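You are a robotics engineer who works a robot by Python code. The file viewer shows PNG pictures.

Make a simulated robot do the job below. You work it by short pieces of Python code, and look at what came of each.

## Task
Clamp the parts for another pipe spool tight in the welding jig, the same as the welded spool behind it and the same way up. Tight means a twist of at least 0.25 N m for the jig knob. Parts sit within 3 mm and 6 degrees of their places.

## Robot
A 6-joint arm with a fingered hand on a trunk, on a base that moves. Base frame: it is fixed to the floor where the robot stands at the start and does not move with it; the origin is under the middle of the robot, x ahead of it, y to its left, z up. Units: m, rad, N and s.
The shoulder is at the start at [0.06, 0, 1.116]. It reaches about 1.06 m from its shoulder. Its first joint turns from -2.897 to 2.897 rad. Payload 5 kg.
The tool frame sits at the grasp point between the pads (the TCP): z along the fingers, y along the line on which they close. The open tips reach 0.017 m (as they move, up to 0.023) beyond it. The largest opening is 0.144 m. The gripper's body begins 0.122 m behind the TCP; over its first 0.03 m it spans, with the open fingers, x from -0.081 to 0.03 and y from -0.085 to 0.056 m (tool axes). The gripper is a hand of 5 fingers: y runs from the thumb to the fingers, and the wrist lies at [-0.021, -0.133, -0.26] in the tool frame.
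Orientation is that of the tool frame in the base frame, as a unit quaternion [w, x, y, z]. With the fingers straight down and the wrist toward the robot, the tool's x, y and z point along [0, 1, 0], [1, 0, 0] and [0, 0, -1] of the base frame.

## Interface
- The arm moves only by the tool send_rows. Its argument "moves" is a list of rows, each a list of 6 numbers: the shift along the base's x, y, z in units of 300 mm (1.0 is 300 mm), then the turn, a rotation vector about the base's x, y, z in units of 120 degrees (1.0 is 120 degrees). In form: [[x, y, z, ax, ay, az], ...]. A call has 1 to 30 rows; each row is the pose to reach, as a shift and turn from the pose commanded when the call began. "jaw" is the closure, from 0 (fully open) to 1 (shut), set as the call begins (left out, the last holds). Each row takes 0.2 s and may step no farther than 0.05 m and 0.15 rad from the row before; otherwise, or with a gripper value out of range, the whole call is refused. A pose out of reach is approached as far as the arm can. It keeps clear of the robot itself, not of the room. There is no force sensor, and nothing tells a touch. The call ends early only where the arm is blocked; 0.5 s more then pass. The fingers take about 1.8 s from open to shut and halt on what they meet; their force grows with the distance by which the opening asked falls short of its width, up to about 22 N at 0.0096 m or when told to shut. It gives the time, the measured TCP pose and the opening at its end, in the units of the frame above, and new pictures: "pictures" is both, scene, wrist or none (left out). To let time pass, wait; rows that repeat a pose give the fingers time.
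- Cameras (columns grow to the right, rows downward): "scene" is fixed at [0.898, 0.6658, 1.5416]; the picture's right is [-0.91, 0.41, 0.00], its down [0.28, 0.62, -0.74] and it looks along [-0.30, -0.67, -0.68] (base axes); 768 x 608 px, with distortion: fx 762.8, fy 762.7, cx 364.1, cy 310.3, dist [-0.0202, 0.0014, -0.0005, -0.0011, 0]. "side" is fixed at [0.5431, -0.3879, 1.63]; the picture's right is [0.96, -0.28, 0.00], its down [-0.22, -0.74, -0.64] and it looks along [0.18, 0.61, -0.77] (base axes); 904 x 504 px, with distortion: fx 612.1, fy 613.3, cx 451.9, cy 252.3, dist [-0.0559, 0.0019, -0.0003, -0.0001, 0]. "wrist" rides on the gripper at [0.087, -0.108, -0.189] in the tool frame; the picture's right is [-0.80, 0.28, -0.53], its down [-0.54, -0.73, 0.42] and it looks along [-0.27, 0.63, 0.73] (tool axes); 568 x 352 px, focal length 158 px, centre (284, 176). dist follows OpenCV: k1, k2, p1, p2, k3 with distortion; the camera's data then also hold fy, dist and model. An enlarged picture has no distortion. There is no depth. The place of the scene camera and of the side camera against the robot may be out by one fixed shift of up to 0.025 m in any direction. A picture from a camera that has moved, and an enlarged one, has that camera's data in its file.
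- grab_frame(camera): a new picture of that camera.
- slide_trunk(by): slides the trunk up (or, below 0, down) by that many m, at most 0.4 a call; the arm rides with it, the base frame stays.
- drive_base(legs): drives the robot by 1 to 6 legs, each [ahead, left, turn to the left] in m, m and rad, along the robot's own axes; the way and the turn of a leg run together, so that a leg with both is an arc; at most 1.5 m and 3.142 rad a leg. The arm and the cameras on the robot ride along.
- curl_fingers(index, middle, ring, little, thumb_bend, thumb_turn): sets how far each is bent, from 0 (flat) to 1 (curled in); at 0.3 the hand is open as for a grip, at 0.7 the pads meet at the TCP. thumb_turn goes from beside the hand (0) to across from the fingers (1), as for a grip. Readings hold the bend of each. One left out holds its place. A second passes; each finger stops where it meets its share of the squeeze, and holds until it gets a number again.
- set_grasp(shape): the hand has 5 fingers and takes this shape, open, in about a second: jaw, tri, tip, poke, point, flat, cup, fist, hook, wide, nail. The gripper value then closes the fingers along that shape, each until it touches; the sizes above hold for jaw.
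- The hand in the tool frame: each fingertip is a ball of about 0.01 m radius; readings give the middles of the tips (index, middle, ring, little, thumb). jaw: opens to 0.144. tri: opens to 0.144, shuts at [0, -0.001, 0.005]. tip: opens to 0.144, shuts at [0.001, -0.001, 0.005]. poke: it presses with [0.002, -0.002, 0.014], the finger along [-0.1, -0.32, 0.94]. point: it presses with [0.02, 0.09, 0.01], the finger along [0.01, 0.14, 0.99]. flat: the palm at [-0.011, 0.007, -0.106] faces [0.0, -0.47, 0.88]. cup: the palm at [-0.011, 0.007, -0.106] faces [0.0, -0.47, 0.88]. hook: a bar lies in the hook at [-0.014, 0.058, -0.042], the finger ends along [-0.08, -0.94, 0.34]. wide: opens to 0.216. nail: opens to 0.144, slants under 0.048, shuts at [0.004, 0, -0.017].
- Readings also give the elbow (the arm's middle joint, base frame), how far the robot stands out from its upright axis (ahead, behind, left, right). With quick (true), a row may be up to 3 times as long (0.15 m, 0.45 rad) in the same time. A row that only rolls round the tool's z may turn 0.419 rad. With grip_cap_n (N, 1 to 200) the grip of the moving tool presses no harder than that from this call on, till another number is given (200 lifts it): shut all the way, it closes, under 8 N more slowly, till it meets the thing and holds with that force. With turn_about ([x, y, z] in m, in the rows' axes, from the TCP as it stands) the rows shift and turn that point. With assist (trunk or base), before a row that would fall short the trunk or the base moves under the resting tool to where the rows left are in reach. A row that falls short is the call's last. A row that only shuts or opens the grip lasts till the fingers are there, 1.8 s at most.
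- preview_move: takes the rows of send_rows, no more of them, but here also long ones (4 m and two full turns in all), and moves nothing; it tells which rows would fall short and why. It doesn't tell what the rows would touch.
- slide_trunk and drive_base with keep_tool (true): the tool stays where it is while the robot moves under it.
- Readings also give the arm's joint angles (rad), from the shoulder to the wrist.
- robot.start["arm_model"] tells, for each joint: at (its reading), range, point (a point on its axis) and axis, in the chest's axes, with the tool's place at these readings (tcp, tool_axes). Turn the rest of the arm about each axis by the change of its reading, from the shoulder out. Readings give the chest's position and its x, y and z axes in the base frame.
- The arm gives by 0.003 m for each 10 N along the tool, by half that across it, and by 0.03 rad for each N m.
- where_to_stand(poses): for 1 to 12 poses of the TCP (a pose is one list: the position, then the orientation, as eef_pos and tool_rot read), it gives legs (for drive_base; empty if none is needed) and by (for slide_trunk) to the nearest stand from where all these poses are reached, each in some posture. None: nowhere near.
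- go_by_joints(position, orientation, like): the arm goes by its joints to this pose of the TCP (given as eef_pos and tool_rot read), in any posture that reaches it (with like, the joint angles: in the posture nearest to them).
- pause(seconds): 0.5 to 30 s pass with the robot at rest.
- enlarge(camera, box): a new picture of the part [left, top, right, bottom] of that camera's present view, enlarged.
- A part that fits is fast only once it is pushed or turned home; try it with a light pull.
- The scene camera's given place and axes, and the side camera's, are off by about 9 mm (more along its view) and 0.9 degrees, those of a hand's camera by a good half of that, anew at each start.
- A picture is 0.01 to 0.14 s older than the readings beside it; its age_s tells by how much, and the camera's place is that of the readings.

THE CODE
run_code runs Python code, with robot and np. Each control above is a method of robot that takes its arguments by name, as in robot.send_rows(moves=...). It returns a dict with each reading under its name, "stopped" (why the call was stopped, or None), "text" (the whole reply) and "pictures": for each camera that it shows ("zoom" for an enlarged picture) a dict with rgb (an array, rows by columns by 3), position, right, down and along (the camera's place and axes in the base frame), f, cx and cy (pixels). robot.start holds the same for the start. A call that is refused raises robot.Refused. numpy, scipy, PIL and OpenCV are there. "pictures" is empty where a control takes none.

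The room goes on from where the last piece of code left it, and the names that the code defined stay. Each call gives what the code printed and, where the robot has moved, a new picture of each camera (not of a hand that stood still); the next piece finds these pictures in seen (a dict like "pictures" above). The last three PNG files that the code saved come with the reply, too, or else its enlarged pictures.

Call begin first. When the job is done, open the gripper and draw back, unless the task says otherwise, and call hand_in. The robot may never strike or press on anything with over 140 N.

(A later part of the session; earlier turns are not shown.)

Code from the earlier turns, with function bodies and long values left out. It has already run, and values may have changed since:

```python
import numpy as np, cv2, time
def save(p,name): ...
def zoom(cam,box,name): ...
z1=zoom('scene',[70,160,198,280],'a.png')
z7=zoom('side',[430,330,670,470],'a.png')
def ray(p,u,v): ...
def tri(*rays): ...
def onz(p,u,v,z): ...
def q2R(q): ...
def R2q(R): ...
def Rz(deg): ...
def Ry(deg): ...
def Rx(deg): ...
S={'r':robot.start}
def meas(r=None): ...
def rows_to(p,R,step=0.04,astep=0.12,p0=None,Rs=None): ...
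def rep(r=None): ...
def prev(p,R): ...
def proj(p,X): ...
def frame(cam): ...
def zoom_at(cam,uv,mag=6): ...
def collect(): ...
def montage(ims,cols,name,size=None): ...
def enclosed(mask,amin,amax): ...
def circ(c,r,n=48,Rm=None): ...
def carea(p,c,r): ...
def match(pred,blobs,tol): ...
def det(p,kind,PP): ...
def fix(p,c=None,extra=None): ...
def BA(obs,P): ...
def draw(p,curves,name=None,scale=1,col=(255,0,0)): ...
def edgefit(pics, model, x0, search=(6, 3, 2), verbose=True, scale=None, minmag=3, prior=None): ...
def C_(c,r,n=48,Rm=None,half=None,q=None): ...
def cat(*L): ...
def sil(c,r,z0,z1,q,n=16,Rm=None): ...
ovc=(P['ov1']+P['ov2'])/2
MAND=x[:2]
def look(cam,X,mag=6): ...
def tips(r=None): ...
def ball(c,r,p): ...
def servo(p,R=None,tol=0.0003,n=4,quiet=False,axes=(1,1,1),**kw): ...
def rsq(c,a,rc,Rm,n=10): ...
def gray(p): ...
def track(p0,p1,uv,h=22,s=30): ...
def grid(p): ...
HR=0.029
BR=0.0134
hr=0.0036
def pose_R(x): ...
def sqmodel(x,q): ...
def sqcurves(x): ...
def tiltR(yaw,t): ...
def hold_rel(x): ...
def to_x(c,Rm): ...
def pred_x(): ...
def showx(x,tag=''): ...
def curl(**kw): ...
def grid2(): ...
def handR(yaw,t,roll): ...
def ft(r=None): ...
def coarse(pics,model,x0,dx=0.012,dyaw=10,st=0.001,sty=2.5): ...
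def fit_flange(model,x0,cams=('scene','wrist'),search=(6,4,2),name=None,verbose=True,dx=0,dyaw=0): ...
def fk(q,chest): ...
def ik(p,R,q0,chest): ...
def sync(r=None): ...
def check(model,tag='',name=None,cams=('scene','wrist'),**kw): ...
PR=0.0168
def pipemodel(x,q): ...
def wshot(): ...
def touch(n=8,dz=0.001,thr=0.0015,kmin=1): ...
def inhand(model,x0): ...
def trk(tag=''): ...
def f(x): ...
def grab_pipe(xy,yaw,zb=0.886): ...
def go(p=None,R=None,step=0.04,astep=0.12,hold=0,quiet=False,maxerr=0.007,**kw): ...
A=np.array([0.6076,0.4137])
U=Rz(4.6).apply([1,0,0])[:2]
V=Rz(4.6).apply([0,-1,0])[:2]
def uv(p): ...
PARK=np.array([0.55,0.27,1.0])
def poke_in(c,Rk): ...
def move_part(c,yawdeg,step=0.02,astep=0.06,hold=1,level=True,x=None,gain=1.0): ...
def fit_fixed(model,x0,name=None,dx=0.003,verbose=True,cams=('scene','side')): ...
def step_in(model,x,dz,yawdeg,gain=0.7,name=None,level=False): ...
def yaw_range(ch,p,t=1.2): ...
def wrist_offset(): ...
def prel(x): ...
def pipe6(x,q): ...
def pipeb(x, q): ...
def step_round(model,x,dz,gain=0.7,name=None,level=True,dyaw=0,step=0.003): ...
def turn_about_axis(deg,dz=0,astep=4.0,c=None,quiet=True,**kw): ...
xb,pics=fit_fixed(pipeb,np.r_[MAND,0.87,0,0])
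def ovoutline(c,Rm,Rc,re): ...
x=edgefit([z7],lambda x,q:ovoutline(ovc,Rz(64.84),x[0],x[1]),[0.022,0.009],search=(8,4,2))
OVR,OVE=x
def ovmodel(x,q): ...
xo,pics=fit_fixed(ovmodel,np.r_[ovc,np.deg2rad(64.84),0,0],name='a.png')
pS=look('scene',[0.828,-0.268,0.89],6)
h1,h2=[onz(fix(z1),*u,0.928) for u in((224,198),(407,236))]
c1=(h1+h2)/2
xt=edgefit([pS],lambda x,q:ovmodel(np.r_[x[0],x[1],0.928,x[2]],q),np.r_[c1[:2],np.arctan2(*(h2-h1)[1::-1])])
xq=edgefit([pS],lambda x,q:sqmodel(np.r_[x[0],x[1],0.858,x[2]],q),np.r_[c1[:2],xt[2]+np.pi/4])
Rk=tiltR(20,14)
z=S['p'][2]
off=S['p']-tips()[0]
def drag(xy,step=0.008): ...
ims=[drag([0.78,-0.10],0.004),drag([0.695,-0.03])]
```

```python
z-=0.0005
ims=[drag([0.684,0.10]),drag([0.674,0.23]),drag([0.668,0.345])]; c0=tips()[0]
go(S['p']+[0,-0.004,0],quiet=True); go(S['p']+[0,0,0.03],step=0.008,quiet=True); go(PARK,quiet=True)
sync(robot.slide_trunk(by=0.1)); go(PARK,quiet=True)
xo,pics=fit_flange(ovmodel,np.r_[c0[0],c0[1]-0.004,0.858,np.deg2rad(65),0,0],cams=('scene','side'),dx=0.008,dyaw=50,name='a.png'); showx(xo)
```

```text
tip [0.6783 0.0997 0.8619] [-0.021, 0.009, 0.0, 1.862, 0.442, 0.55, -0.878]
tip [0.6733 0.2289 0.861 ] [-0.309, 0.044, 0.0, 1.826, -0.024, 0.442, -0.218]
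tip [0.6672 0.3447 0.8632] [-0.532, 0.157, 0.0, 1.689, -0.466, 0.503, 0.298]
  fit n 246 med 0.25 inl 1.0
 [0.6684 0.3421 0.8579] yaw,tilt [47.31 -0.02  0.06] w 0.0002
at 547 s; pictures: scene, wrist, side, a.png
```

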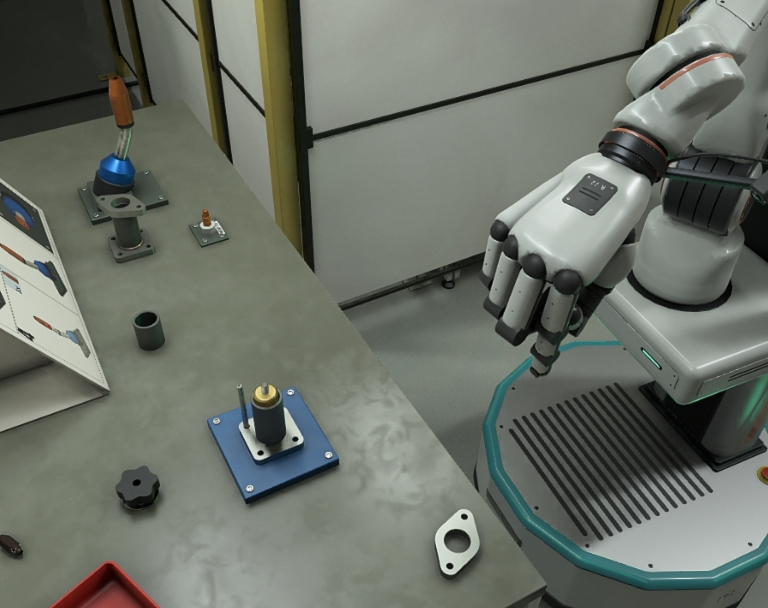

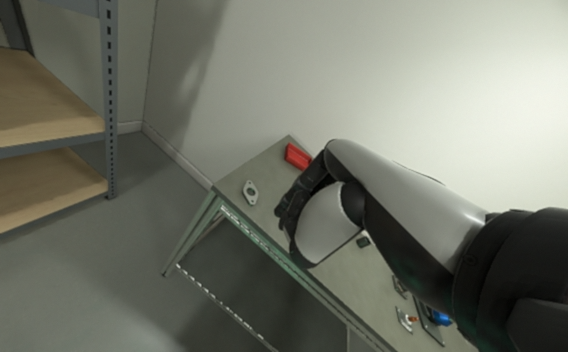

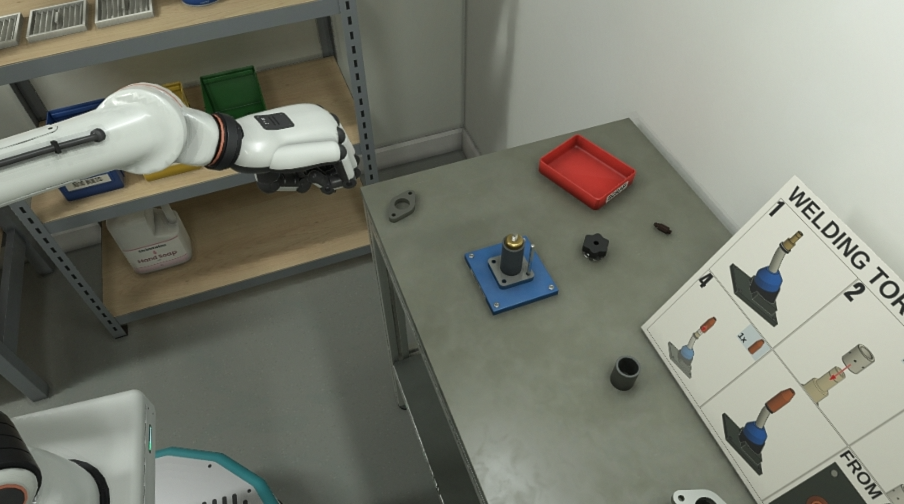

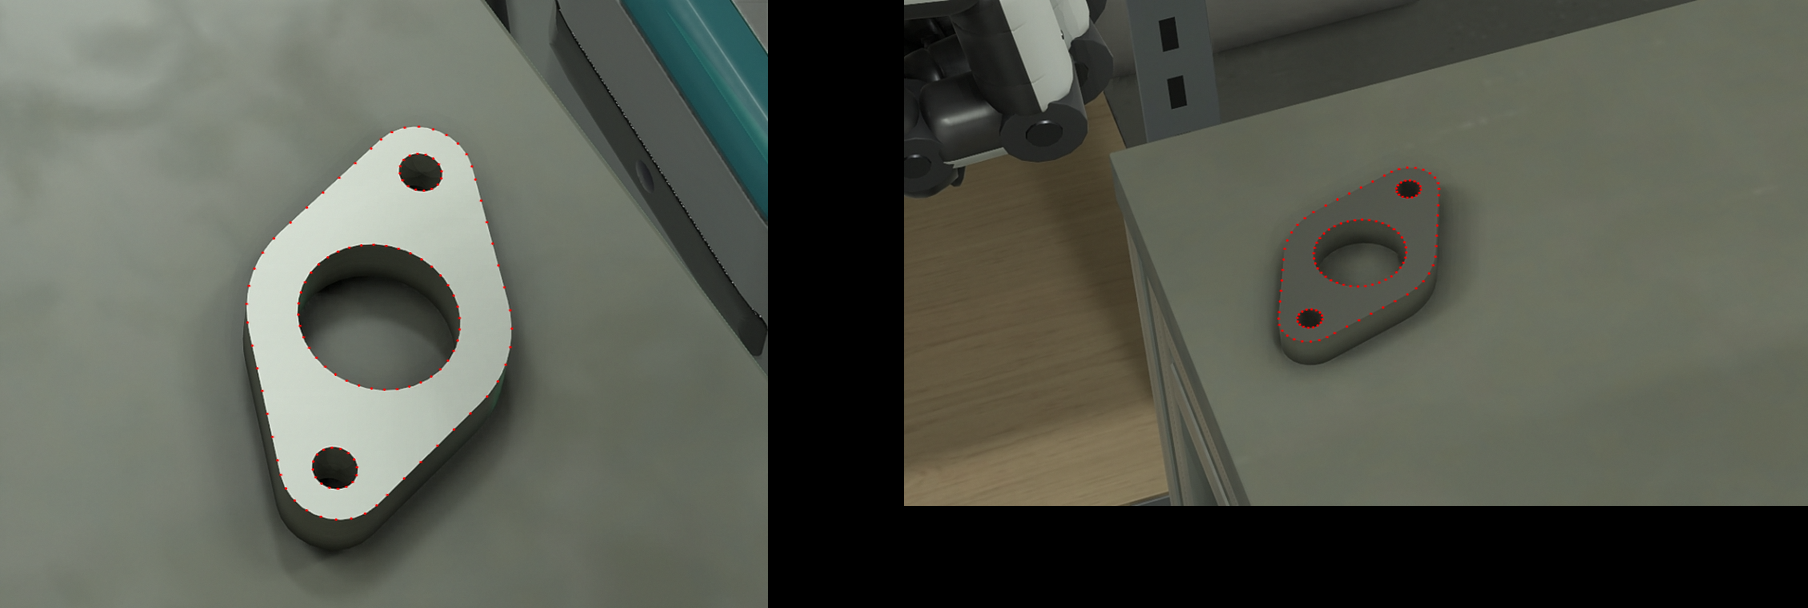

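```python
S['r']=robot.set_grasp(shape='tip'); r=go(jaw=0.655,hold=4,quiet=True); ft()
ft_=np.array(r['fingertips']); mid=(ft_[0]+ft_[4])/2; rho=np.linalg.norm((ft_[0]-ft_[4])[:2])/2; print(mid,rho)
Rg=tiltR(96,1.2); tg=np.r_[xo[:2],0]-Rg.apply(mid); tg[2]=0.869
print(prev(tg+[0,0,0.04],Rg))
go([0.62,0.33,0.93],tiltR(60,1.2),quiet=True); go(tg+[0,0,0.04],Rg,quiet=True); go(tg+[0,0,0.02],hold=1,quiet=True); servo(tg+[0,0,0.02],Rg,tol=0.001,n=2)
go(S['p']+[0,0,-0.02],step=0.005,hold=1)
save(look('wrist',xo[:3],4),'a.png')
turn_about_axis(-48,c=xo,astep=3,quiet=False); save(look('wrist',xo[:3],4),'b.png')
turn_about_axis(-42,c=xo,astep=3,quiet=False)
x0=xo.copy(); x0[3]=np.deg2rad(-25)
xo,pics=fit_flange(ovmodel,x0,cams=('scene','wrist'),dx=0.008,dyaw=20,name='c.png'); showx(xo)
```

```text
w 0.0478 [0.56, 0.93, 0.95, 0.96, 0.57, 1.0] [[0.0007, 0.0353, 0.0062], [-0.0123, -0.0051, -0.0669], [-0.0003, -0.0359, 0.0055]]
[ 0.0002 -0.0003  0.0058] 0.03560351106281514
every row is in reach
fingertips at the last pose, as now bent (base frame): [[0.665, 0.377, 0.904], [0.682, 0.337, 0.976], [0.705, 0.335, 0.987], [0.721, 0.334, 0.997], [0.673, 0.307, 0.903]]
servo [0.6686 0.3421 0.8889] err [ 0.  -0.2 -0.1] [ 0.18 -0.06  0.19]
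t 558.4 pos [0.6673 0.3412 0.8691] err mm [-0.4  0.3  0.1] rot err deg [ 0.19 -0.06 -0.  ] w 0.0478 stop None
t 562.3 pos [0.6689 0.3421 0.8691] err mm [1.5 0.1 0.1] rot err deg [ 0.05  0.06 -0.14] w 0.0484 stop None
t 566.1 pos [0.6683 0.3417 0.8695] err mm [1.1 0.1 0.5] rot err deg [ 0.16  0.15 -0.03] w 0.0483 stop None
  fit n 218 med 0.46 inl 0.86
 [0.668  0.3414 0.8564] yaw,tilt [-32.28  -0.32   0.08] w 0.0483
at 566 s; pictures: scene, wrist, side, a.png, b.png, c.png
```

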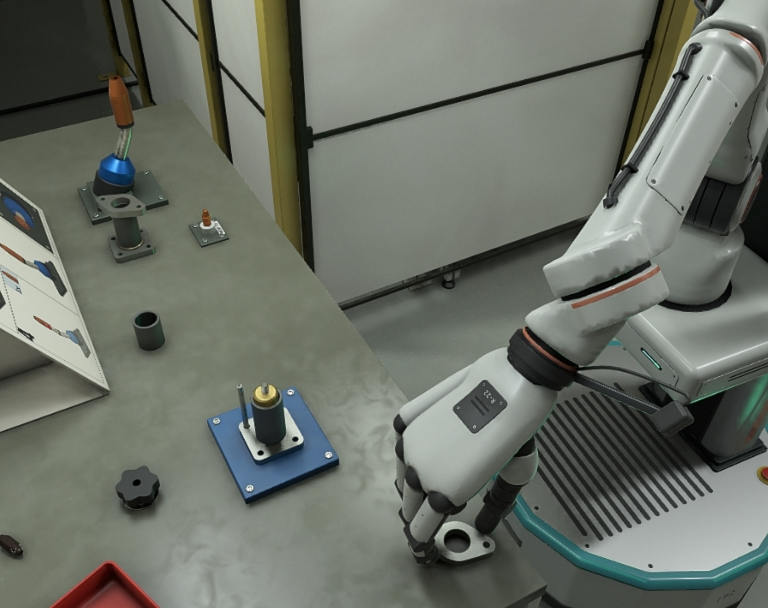

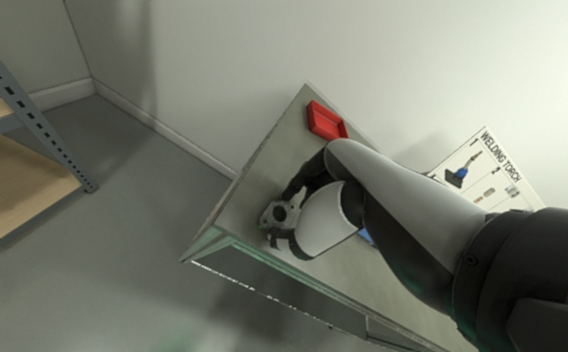

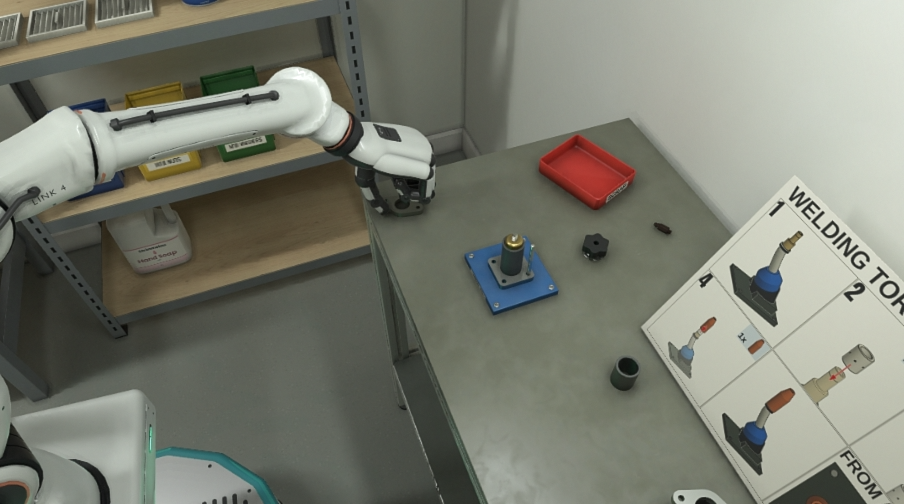

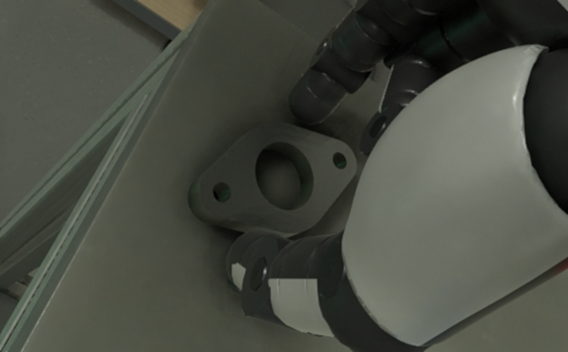

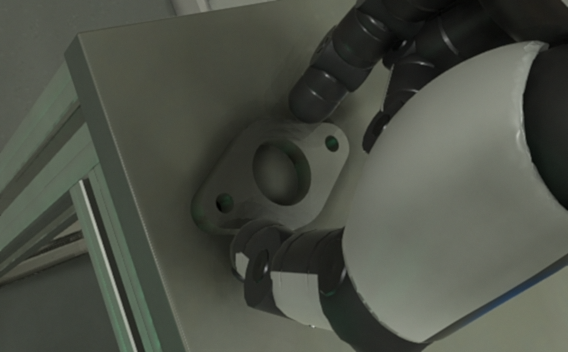

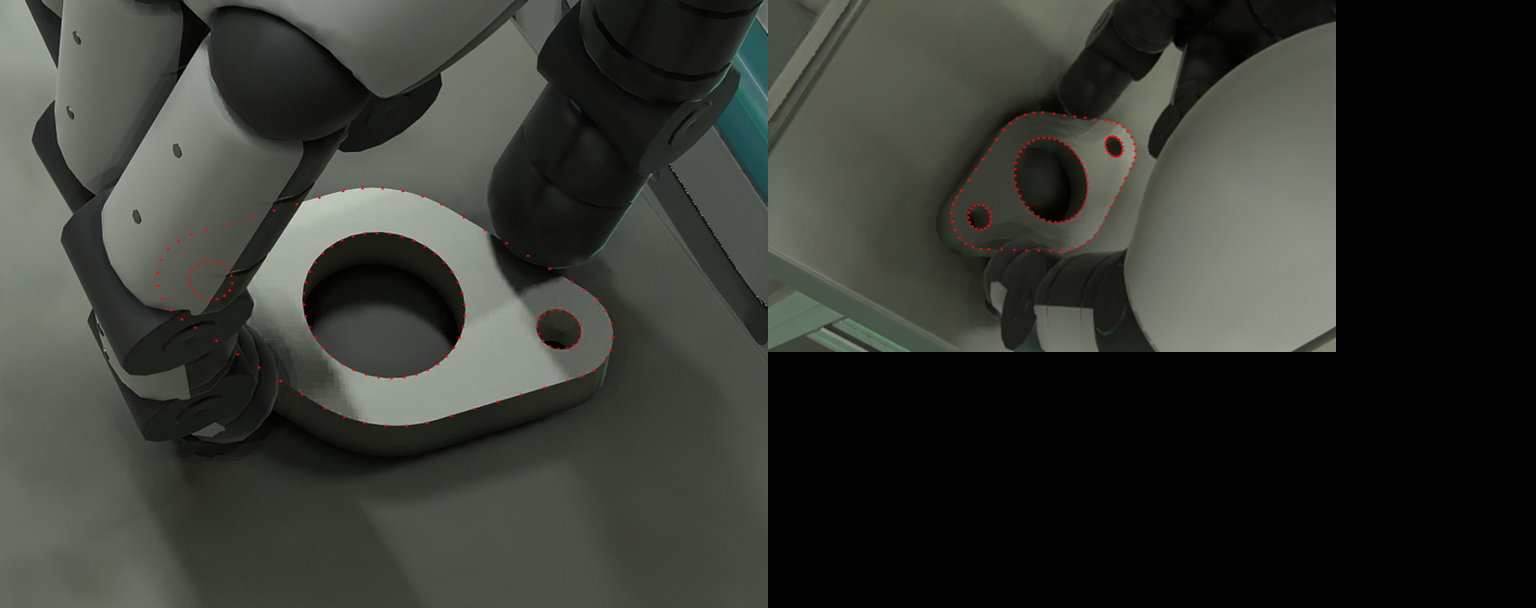

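```python
go(jaw=0.58,hold=2,quiet=True); go(S['p']+[0,0,0.05],step=0.01,quiet=True)
S['r']=robot.set_grasp(shape='poke'); go(jaw=0,hold=3,quiet=True)
Rk=tiltR(15,16); xo[2]=0.858; xo[4:]=0
poke_in(xo,Rk)
CT=A+0.0117*U+0.0117*V
d=CT-xo[:2]; n=d/np.linalg.norm(d)
go(S['p']+np.r_[d-n*0.009,0],step=0.003,hold=1)
x0=np.r_[CT-n*0.013,0.858,xo[3],0,0]
xo,pics=fit_flange(ovmodel,x0,cams=('scene','side'),dx=0.008,dyaw=20,name='a.png'); showx(xo); print(uv(xo),uv(tips()[0]))
```

```text
tip [0.6664 0.3418 0.8616]
t 581.2 pos [0.6235 0.3928 0.8657] err mm [0.4 0.5 0.4] rot err deg [-0.37  0.07 -0.03] w 0.0003 stop None
  fit n 184 med 0.28 inl 0.92
 [0.6278 0.3927 0.8579] yaw,tilt [-29.34  -0.23  -0.05] w 0.0003
[18.5 22.5] [14.7 19.1]
at 581 s; pictures: scene, wrist, side, a.png
```

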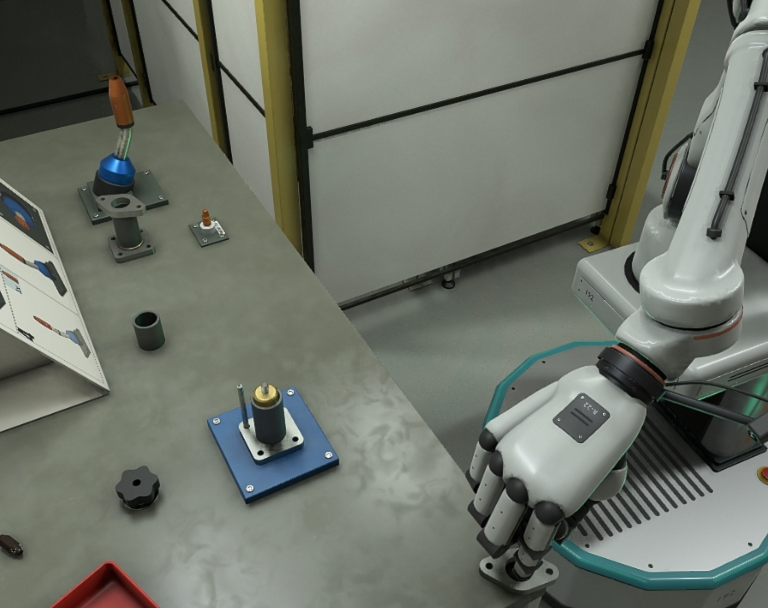

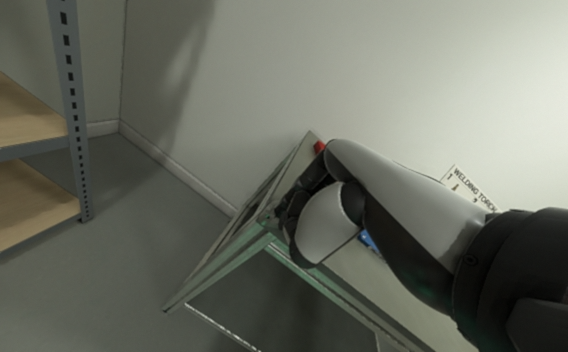

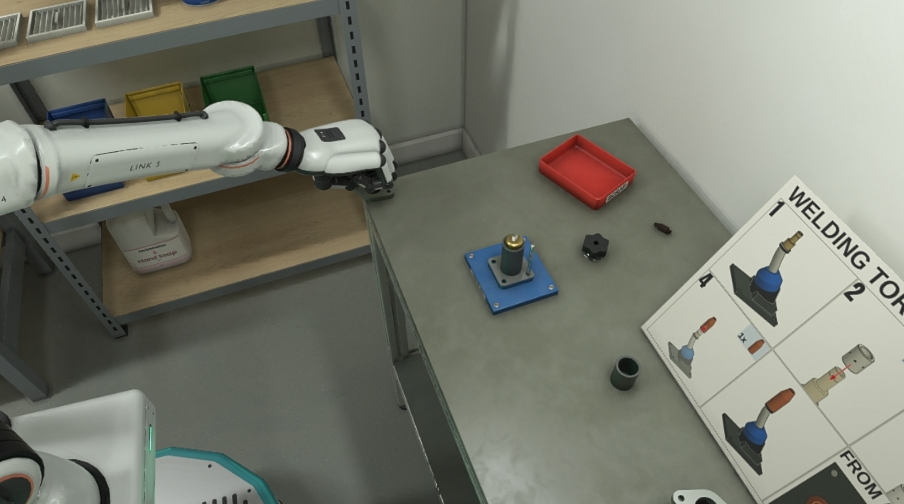

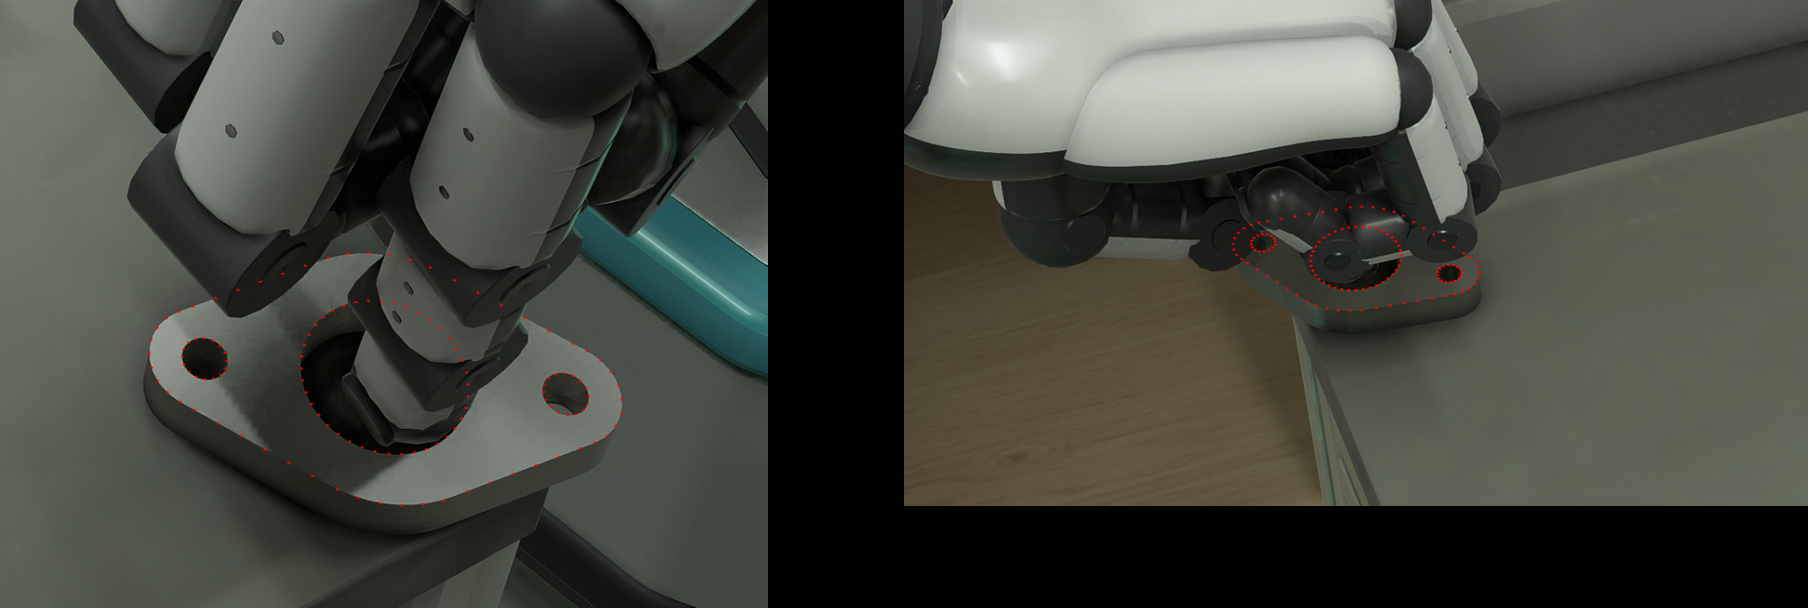

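```python
for k in range(9):
    th=np.rad2deg(xo[3])+90-4.6; a=30.3*np.cos(np.deg2rad(th)); b=27.5*np.sin(np.deg2rad(th))-12*np.cos(np.deg2rad(th))
    T=np.array([11.8+(a-b)/2,11.8-(a-b)/2]); e=T-uv(xo)
    if np.linalg.norm(e)<0.9 or np.linalg.norm(uv(xo))<16.8 or abs(xo[4:]).max()>0.03: break
    e=e*min(0.6,3/np.linalg.norm(e)); d=(e[0]*U+e[1]*V)/1000
    go(S['p']+np.r_[d,0],step=0.0015,hold=1,quiet=True); xo[:2]+=d
    xo,pics=fit_flange(ovmodel,xo,cams=('scene','side'),dx=0.003,dyaw=2.5,name='a.png',verbose=False); showx(xo); print('   ',uv(xo),T.round(1),uv(tips()[0]))
```

```text
[0.6239 0.3949 0.8578] yaw,tilt [-28.82  -0.35   0.07] w 0.0003
    [14.8 20. ] [12.2 11.4] [14.1 17.2]
 [0.6235 0.3964 0.8578] yaw,tilt [-28.51  -0.02  -0.03] w 0.0003
    [14.4 18.5] [12.  11.6] [13.7 13.8]
 [0.6229 0.3995 0.8578] yaw,tilt [-29.07  -0.32   0.08] w 0.0003
    [14.1 15.3] [11.8 11.8] [12.5 10.9]
 [0.622  0.4017 0.8578] yaw,tilt [-28.66  -0.11   0.04] w 0.0003
    [13.4 13.1] [12.1 11.5] [11.5  7.4]
 [0.6201 0.4032 0.8578] yaw,tilt [-27.3   -0.36   0.06] w 0.0003
    [11.6 11.5] [11.9 11.7] [8.9 8.5]
at 585 s; pictures: scene, wrist, side, a.png
```

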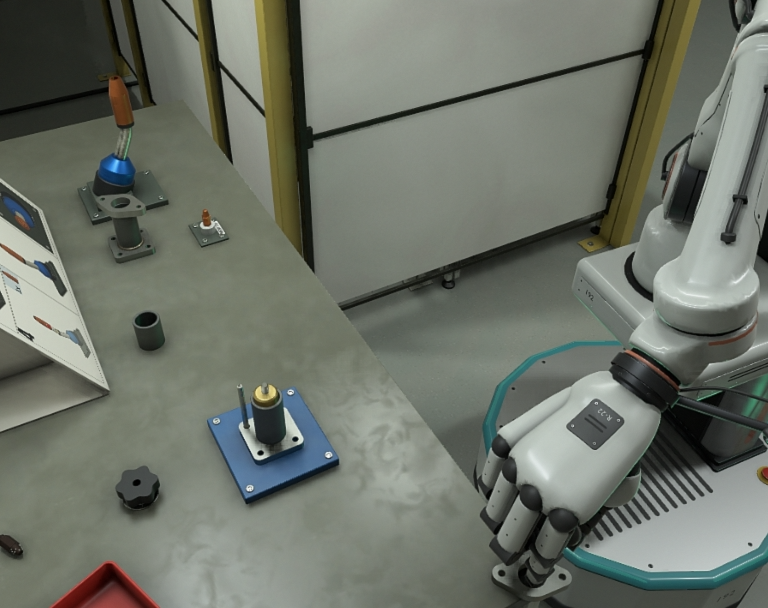

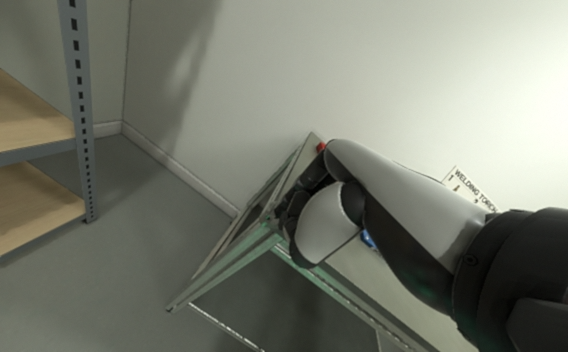

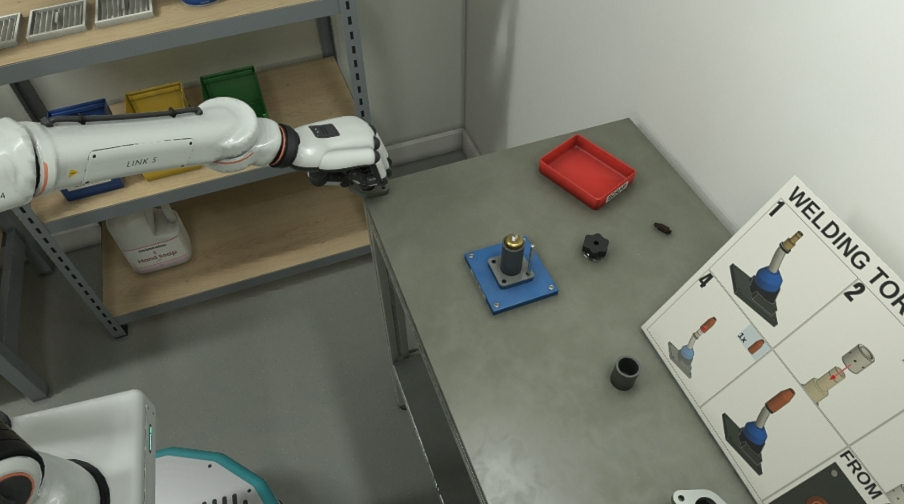

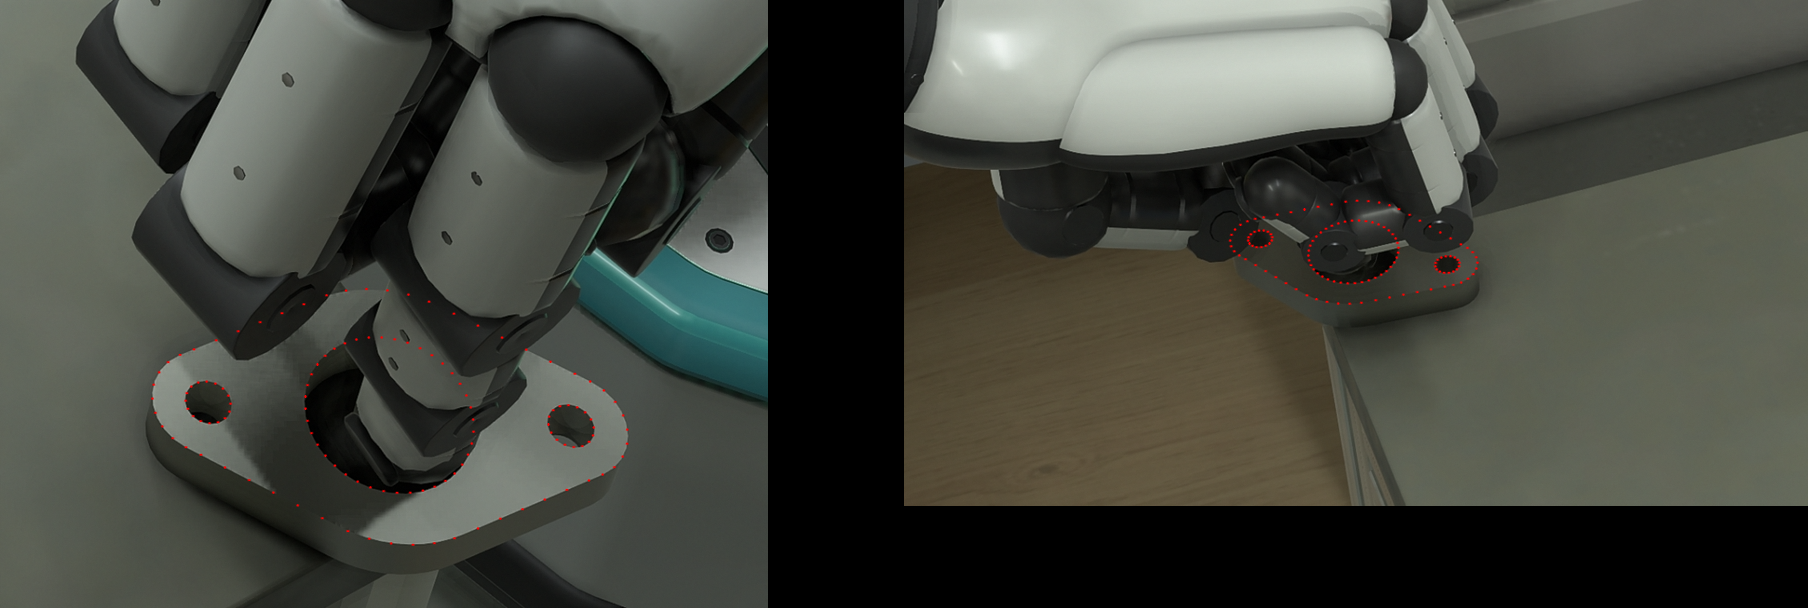

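```python
go(S['p']+np.r_[(2.0*U+2.2*V)/1000,0.001],hold=1,quiet=True); go(S['p']+[0,0,0.02],step=0.004,quiet=True); go(S['p']+[0,0,0.08],quiet=True)
S['r']=robot.set_grasp(shape='tri'); go(PARK,jaw=0.58,quiet=True)
xo,pics=fit_flange(ovmodel,xo,cams=('scene','side'),dx=0.003,dyaw=2.5); showx(xo); print(uv(xo))
Rg=handR(61.0,1.6,2.0)
MID=np.array([0.0,0.0012,0.005])
tg=np.r_[xo[:2],0.8555]-Rg.apply(MID); print(tg)
go(tg+[0,0,0.08],Rg,quiet=True); go(tg+[0,0,0.02],hold=1,quiet=True); servo(tg+[0,0,0.02],Rg,tol=0.0007,n=2)
go(S['p']+[0,0,-0.02],step=0.004,hold=1)
print(tips()[[0,1,4]],[uv(t) for t in tips()[[0,1,4]]])
def rel_wrist(model,x,name=None):
    p=wshot(); y=coarse([p],model,x,0.003,0,st=0.0005); y=edgefit([p],lambda z,q:model(np.r_[z[0],z[1],x[2],z[2],x[4:]],q),np.r_[y[:2],y[3]],verbose=False,scale=[.001,.001,.02])
    y=np.r_[y[:2],x[2],y[2],x[4:]]
    if name: draw(p,[model(y,fix(p))[0]],name)
    pm,Rm=meas(); print('wrist says',y[:2],np.rad2deg(y[3]),'in tool',np.round(Rm.inv().apply(y[:3]-pm)*1000,1)); return y
rel_wrist(ovmodel,xo,'a.png'); save(look('side',xo[:3],6),'b.png')
```

```text
fit n 217 med 0.25 inl 0.94
 [0.6201 0.4032 0.8578] yaw,tilt [-27.28  -0.23  -0.02] w 0.066
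[11.6 11.4]
[0.6192 0.4021 0.8605]
servo [0.6176 0.4013 0.88  ] err [-1.6 -0.8 -0.5] [ 0.25  0.1  -0.04]
t 597.7 pos [0.6183 0.4006 0.8608] err mm [ 0.3 -0.6  0.6] rot err deg [-0.13  0.17  0.09] w 0.0606 stop None
[[0.627  0.4418 0.8547]
 [0.65   0.4291 0.8575]
 [0.5983 0.3649 0.8556]] [array([ 21.6, -26.4]), array([ 43.5, -12. ]), array([-13.2,  47.9])]
wrist says [0.6189 0.4031] -27.36034690061058 in tool [0.8 2.3 3.1]
at 598 s; pictures: scene, wrist, side, a.png, b.png
```

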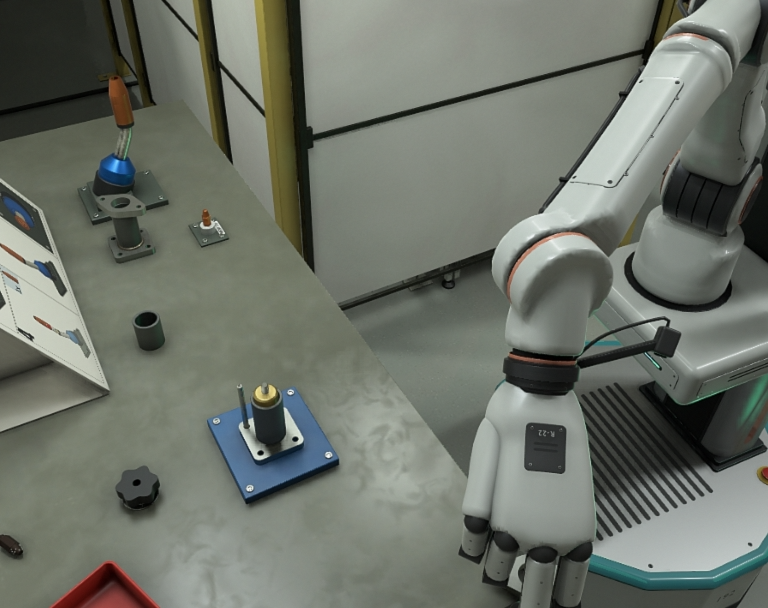

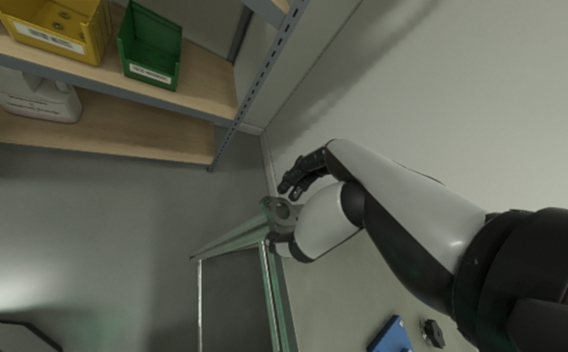

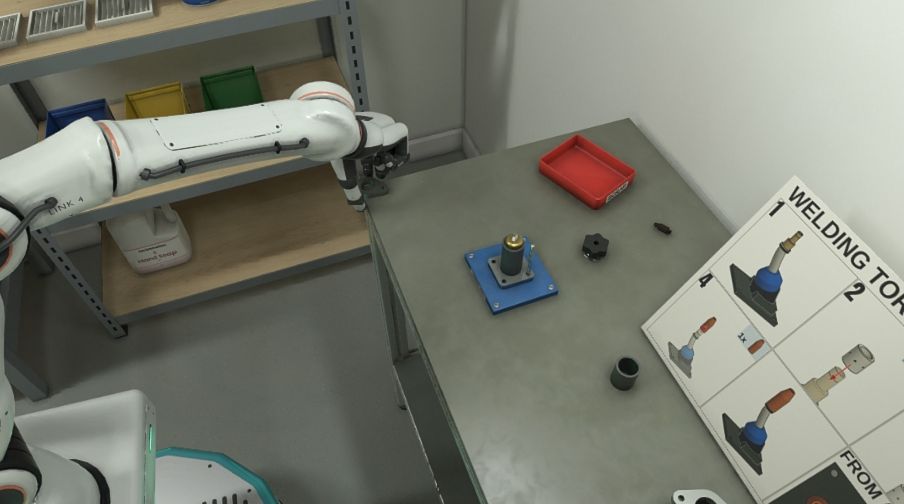

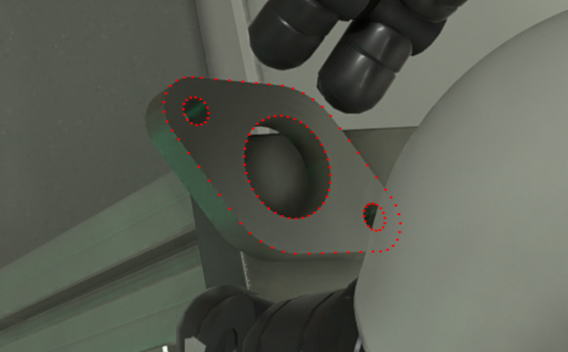

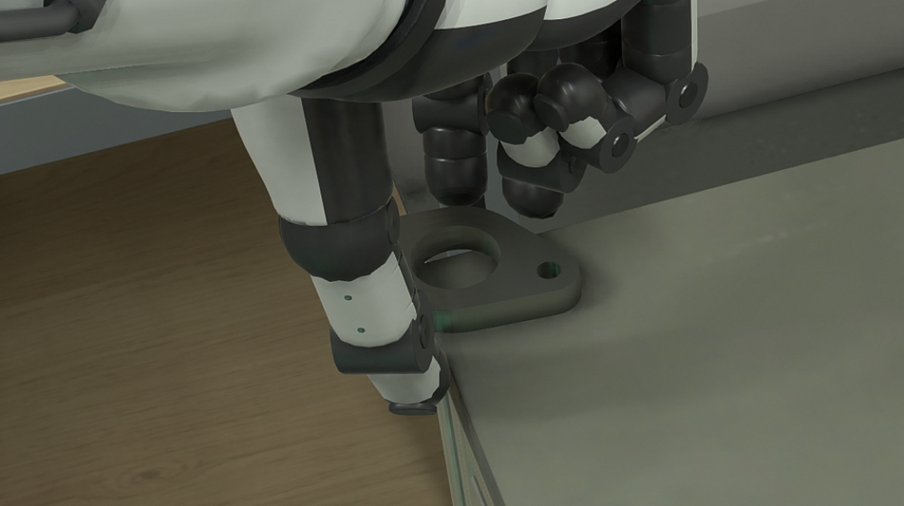

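```python
go(S['p']+Rg.apply([0.0004,0.0007,0.0008]),hold=1)
go(jaw=0.68,hold=3,quiet=True,grip_cap_n=4); ft()
go(jaw=1,hold=6,grip_cap_n=4); ft()
y=rel_wrist(ovmodel,xo)
ref=wshot(); q=fix(ref); H=[proj(q,y[:3]+pose_R(y).apply(v))[0] for v in ([-HR,0,0],[0,0.011,0],[0,-0.013,0])]
go(jaw=1,hold=3,grip_cap_n=8,quiet=True); p=trk('8')
go(jaw=1,hold=3,grip_cap_n=12,quiet=True); p=trk('12')
save(p,'a.png'); save(look('side',xo[:3]),'b.png')
```

```text
t 598.2 pos [0.6178 0.4014 0.8596] err mm [-0.3 -0.6  0.2] rot err deg [-0.1   0.28  0.31] w 0.0606 stop None
w 0.0464 [0.57, 0.57, 0.95, 0.96, 0.57, 1.0] [[0.0116, 0.0323, 0.006], [-0.013, 0.0325, 0.0044], [0.0012, -0.0358, 0.0044]]
t 601.9 pos [0.617  0.4017 0.8599] err mm [-1.1 -0.3  0.5] rot err deg [-0.18  0.42 -0.02] w 0.0361 stop None
w 0.0361 [0.6, 0.58, 0.97, 0.98, 0.62, 1.0] [[0.0123, 0.0291, 0.0053], [-0.013, 0.0325, 0.0044], [0.0015, -0.0274, 0.0047]]
wrist says [0.6182 0.4007] -24.917164326822192 in tool [-1.5 -0.4  2.1]
8 603.1 0.8601 [[0.9, -0.79], [0.36, -2.11], [1.41, -3.1]] w 0.0348 [[0.0132, 0.0288], [-0.0124, 0.0324], [0.0022, -0.0254]]
12 604.0 0.8601 [[0.21, 0.23], [0.4, -2.13], [2.02, -3.11]] w 0.0341 [[0.0131, 0.0281], [-0.0122, 0.0305], [0.0022, -0.0254]]
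at 604 s; pictures: scene, wrist, side, a.png, b.png
```

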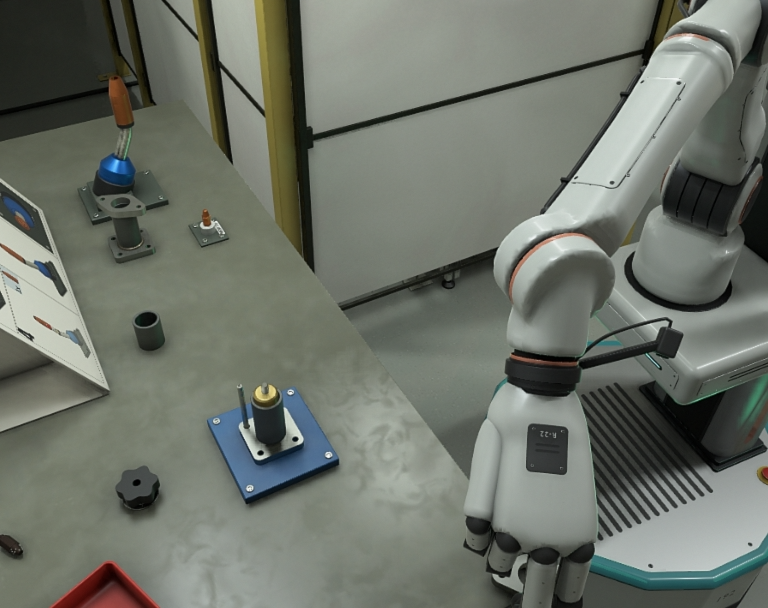

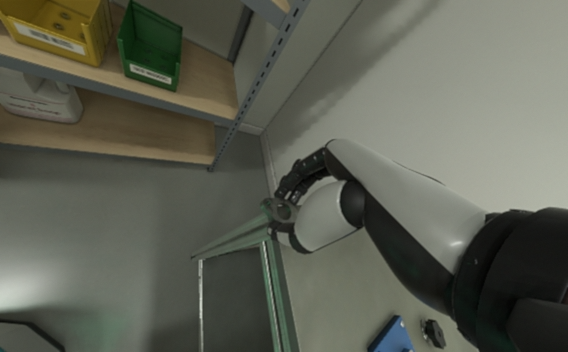

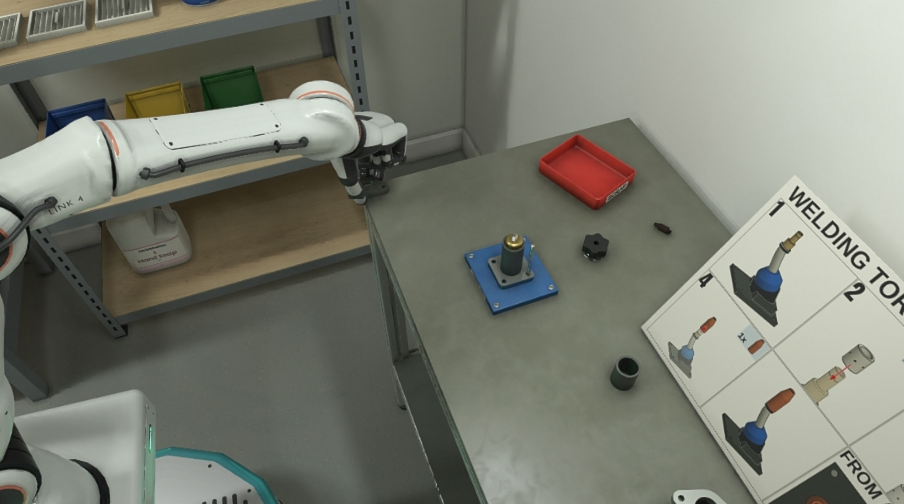

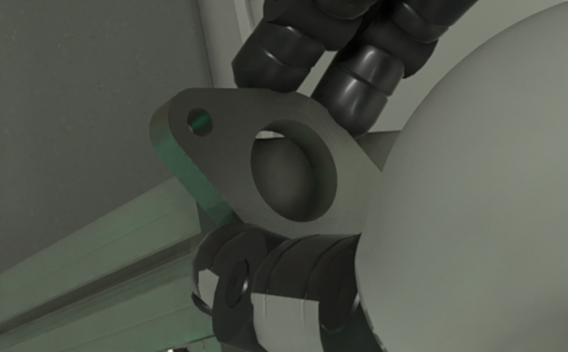

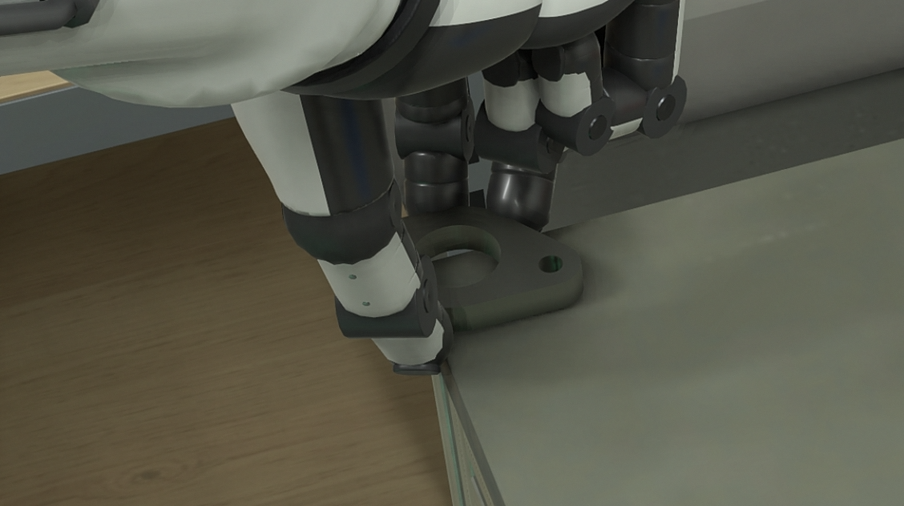

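```python
pS_=look('side',xo[:3],6); pC=look('scene',xo[:3],6); pW=wshot()
y=coarse([pS_],ovmodel,xo,0.004,5,st=0.0005)
y=edgefit([pS_,pC],ovmodel,y,search=(4,2),scale=np.r_[[0.001]*3,[0.02]*3],minmag=2); showx(y); print(uv(y))
yw=coarse([pW],ovmodel,y,0.004,2.5,st=0.0005); yw=edgefit([pW],ovmodel,yw,search=(4,2),scale=np.r_[[0.001]*3,[0.02]*3],minmag=2); showx(yw)
pm,Rm=meas(); print(Rm.inv().apply(y[:3]-pm),Rm.inv().apply(yw[:3]-pm)); print(tips()[[0,1,4]],[uv(t) for t in tips()[[0,1,4]]],[np.linalg.norm((t-y[:3])[:2]) for t in tips()[[0,1,4]]])
montage([draw(pS_,[ovmodel(y,None)[0]]+[ball(t,0.009,pS_) for t in tips()[[0,1,4]]]),draw(pW,[ovmodel(yw,None)[0]]+[ball(t,0.009,pW) for t in tips()[[0,1,4]]])],2,'a.png')
```

```text
fit n 116 med 0.32 inl 0.85
 [0.6203 0.4033 0.8582] yaw,tilt [-23.91  -1.09  -0.3 ] w 0.0341
[11.8 11.4]
  fit n 85 med 0.18 inl 0.94
 [0.6187 0.4047 0.8597] yaw,tilt [-23.73  -0.85  -0.41] w 0.0341
[-0.0017  0.0018  0.002 ] [0.0004 0.0022 0.0005]
[[0.6203 0.4335 0.854 ]
 [0.6435 0.4233 0.8563]
 [0.6039 0.3814 0.8541]] [array([ 14.2, -18.7]), array([36.6, -6.7]), array([-6.3, 31.9])] [np.float64(0.030219738058791853), np.float64(0.030655008362360448), np.float64(0.027359669163873338)]
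at 604 s; pictures: a.png
```

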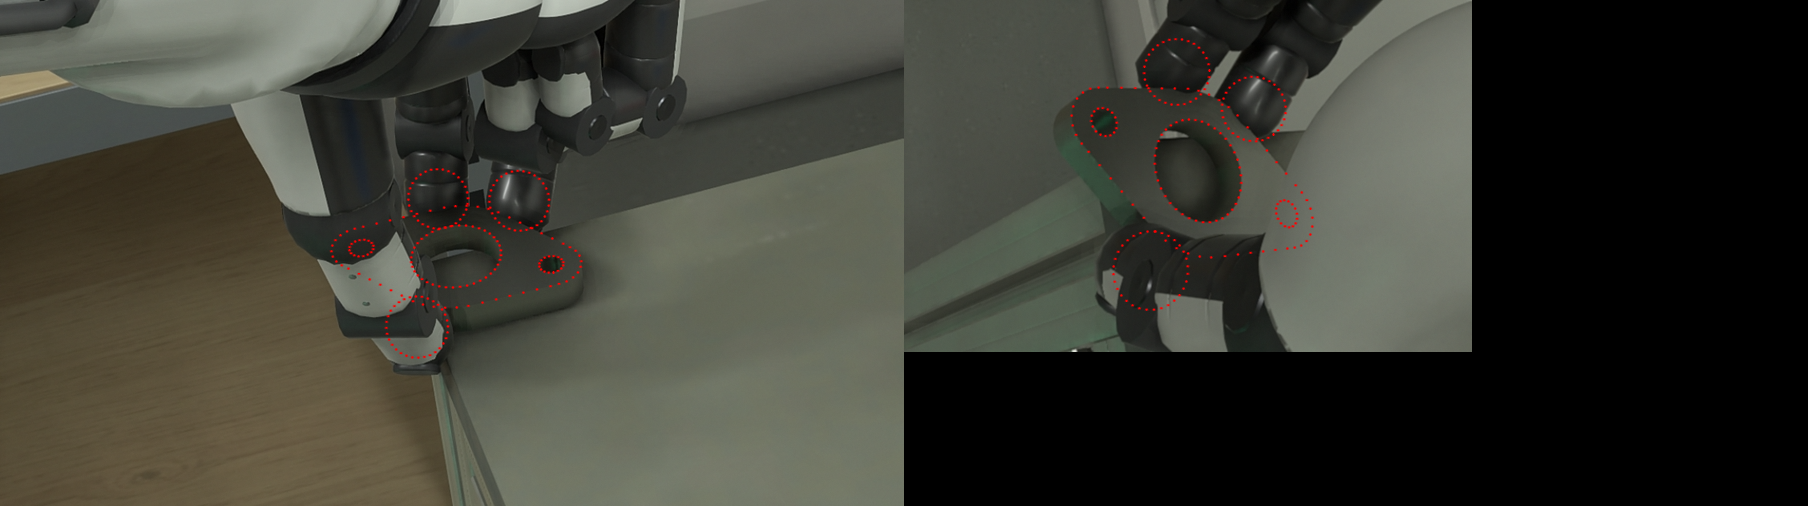

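```python
ref=wshot(); q=fix(ref); H=[proj(q,yw[:3]+pose_R(yw).apply(v))[0] for v in ([-HR,0,0],[0.004,0.013,0],[0.004,-0.013,0])]
xo=y.copy(); hold_rel(xo)
for k in range(4):
    go(S['p']+[0,0,0.0015],hold=1,quiet=True); p=trk()
    if S['r']['width']<0.0315 or abs(track(ref,p,H[0],h=16,s=20)[:2]).max()>7: break
S['r']=robot.pause(seconds=2); p=trk('wait')
save(p,'a.png'); save(look('side',xo[:3]),'b.png')
```

```text
604.5 0.8604 [[0.43, -0.49], [0.2, -1.19], [0.75, -0.96]] w 0.0345 [[0.0131, 0.0281], [-0.0122, 0.0305], [0.0022, -0.0254]]
 605.1 0.8622 [[0.83, -0.45], [0.01, -1.99], [1.68, -1.42]] w 0.0345 [[0.0131, 0.0281], [-0.0122, 0.0305], [0.0022, -0.0254]]
 605.5 0.8633 [[0.54, -0.5], [-0.42, -1.52], [0.75, -1.2]] w 0.0345 [[0.0131, 0.0281], [-0.0122, 0.0305], [0.0022, -0.0254]]
 606.0 0.8643 [[0.86, -0.28], [0.96, -0.97], [1.21, -1.42]] w 0.0345 [[0.0131, 0.0281], [-0.0122, 0.0305], [0.0022, -0.0254]]
wait 608.0 0.8646 [[1.79, -0.09], [0.69, -0.64], [-0.78, -0.81]] w 0.0339 [[0.0135, 0.0278], [-0.0122, 0.0305], [0.0022, -0.0254]]
at 608 s; pictures: scene, wrist, side, a.png, b.png
```

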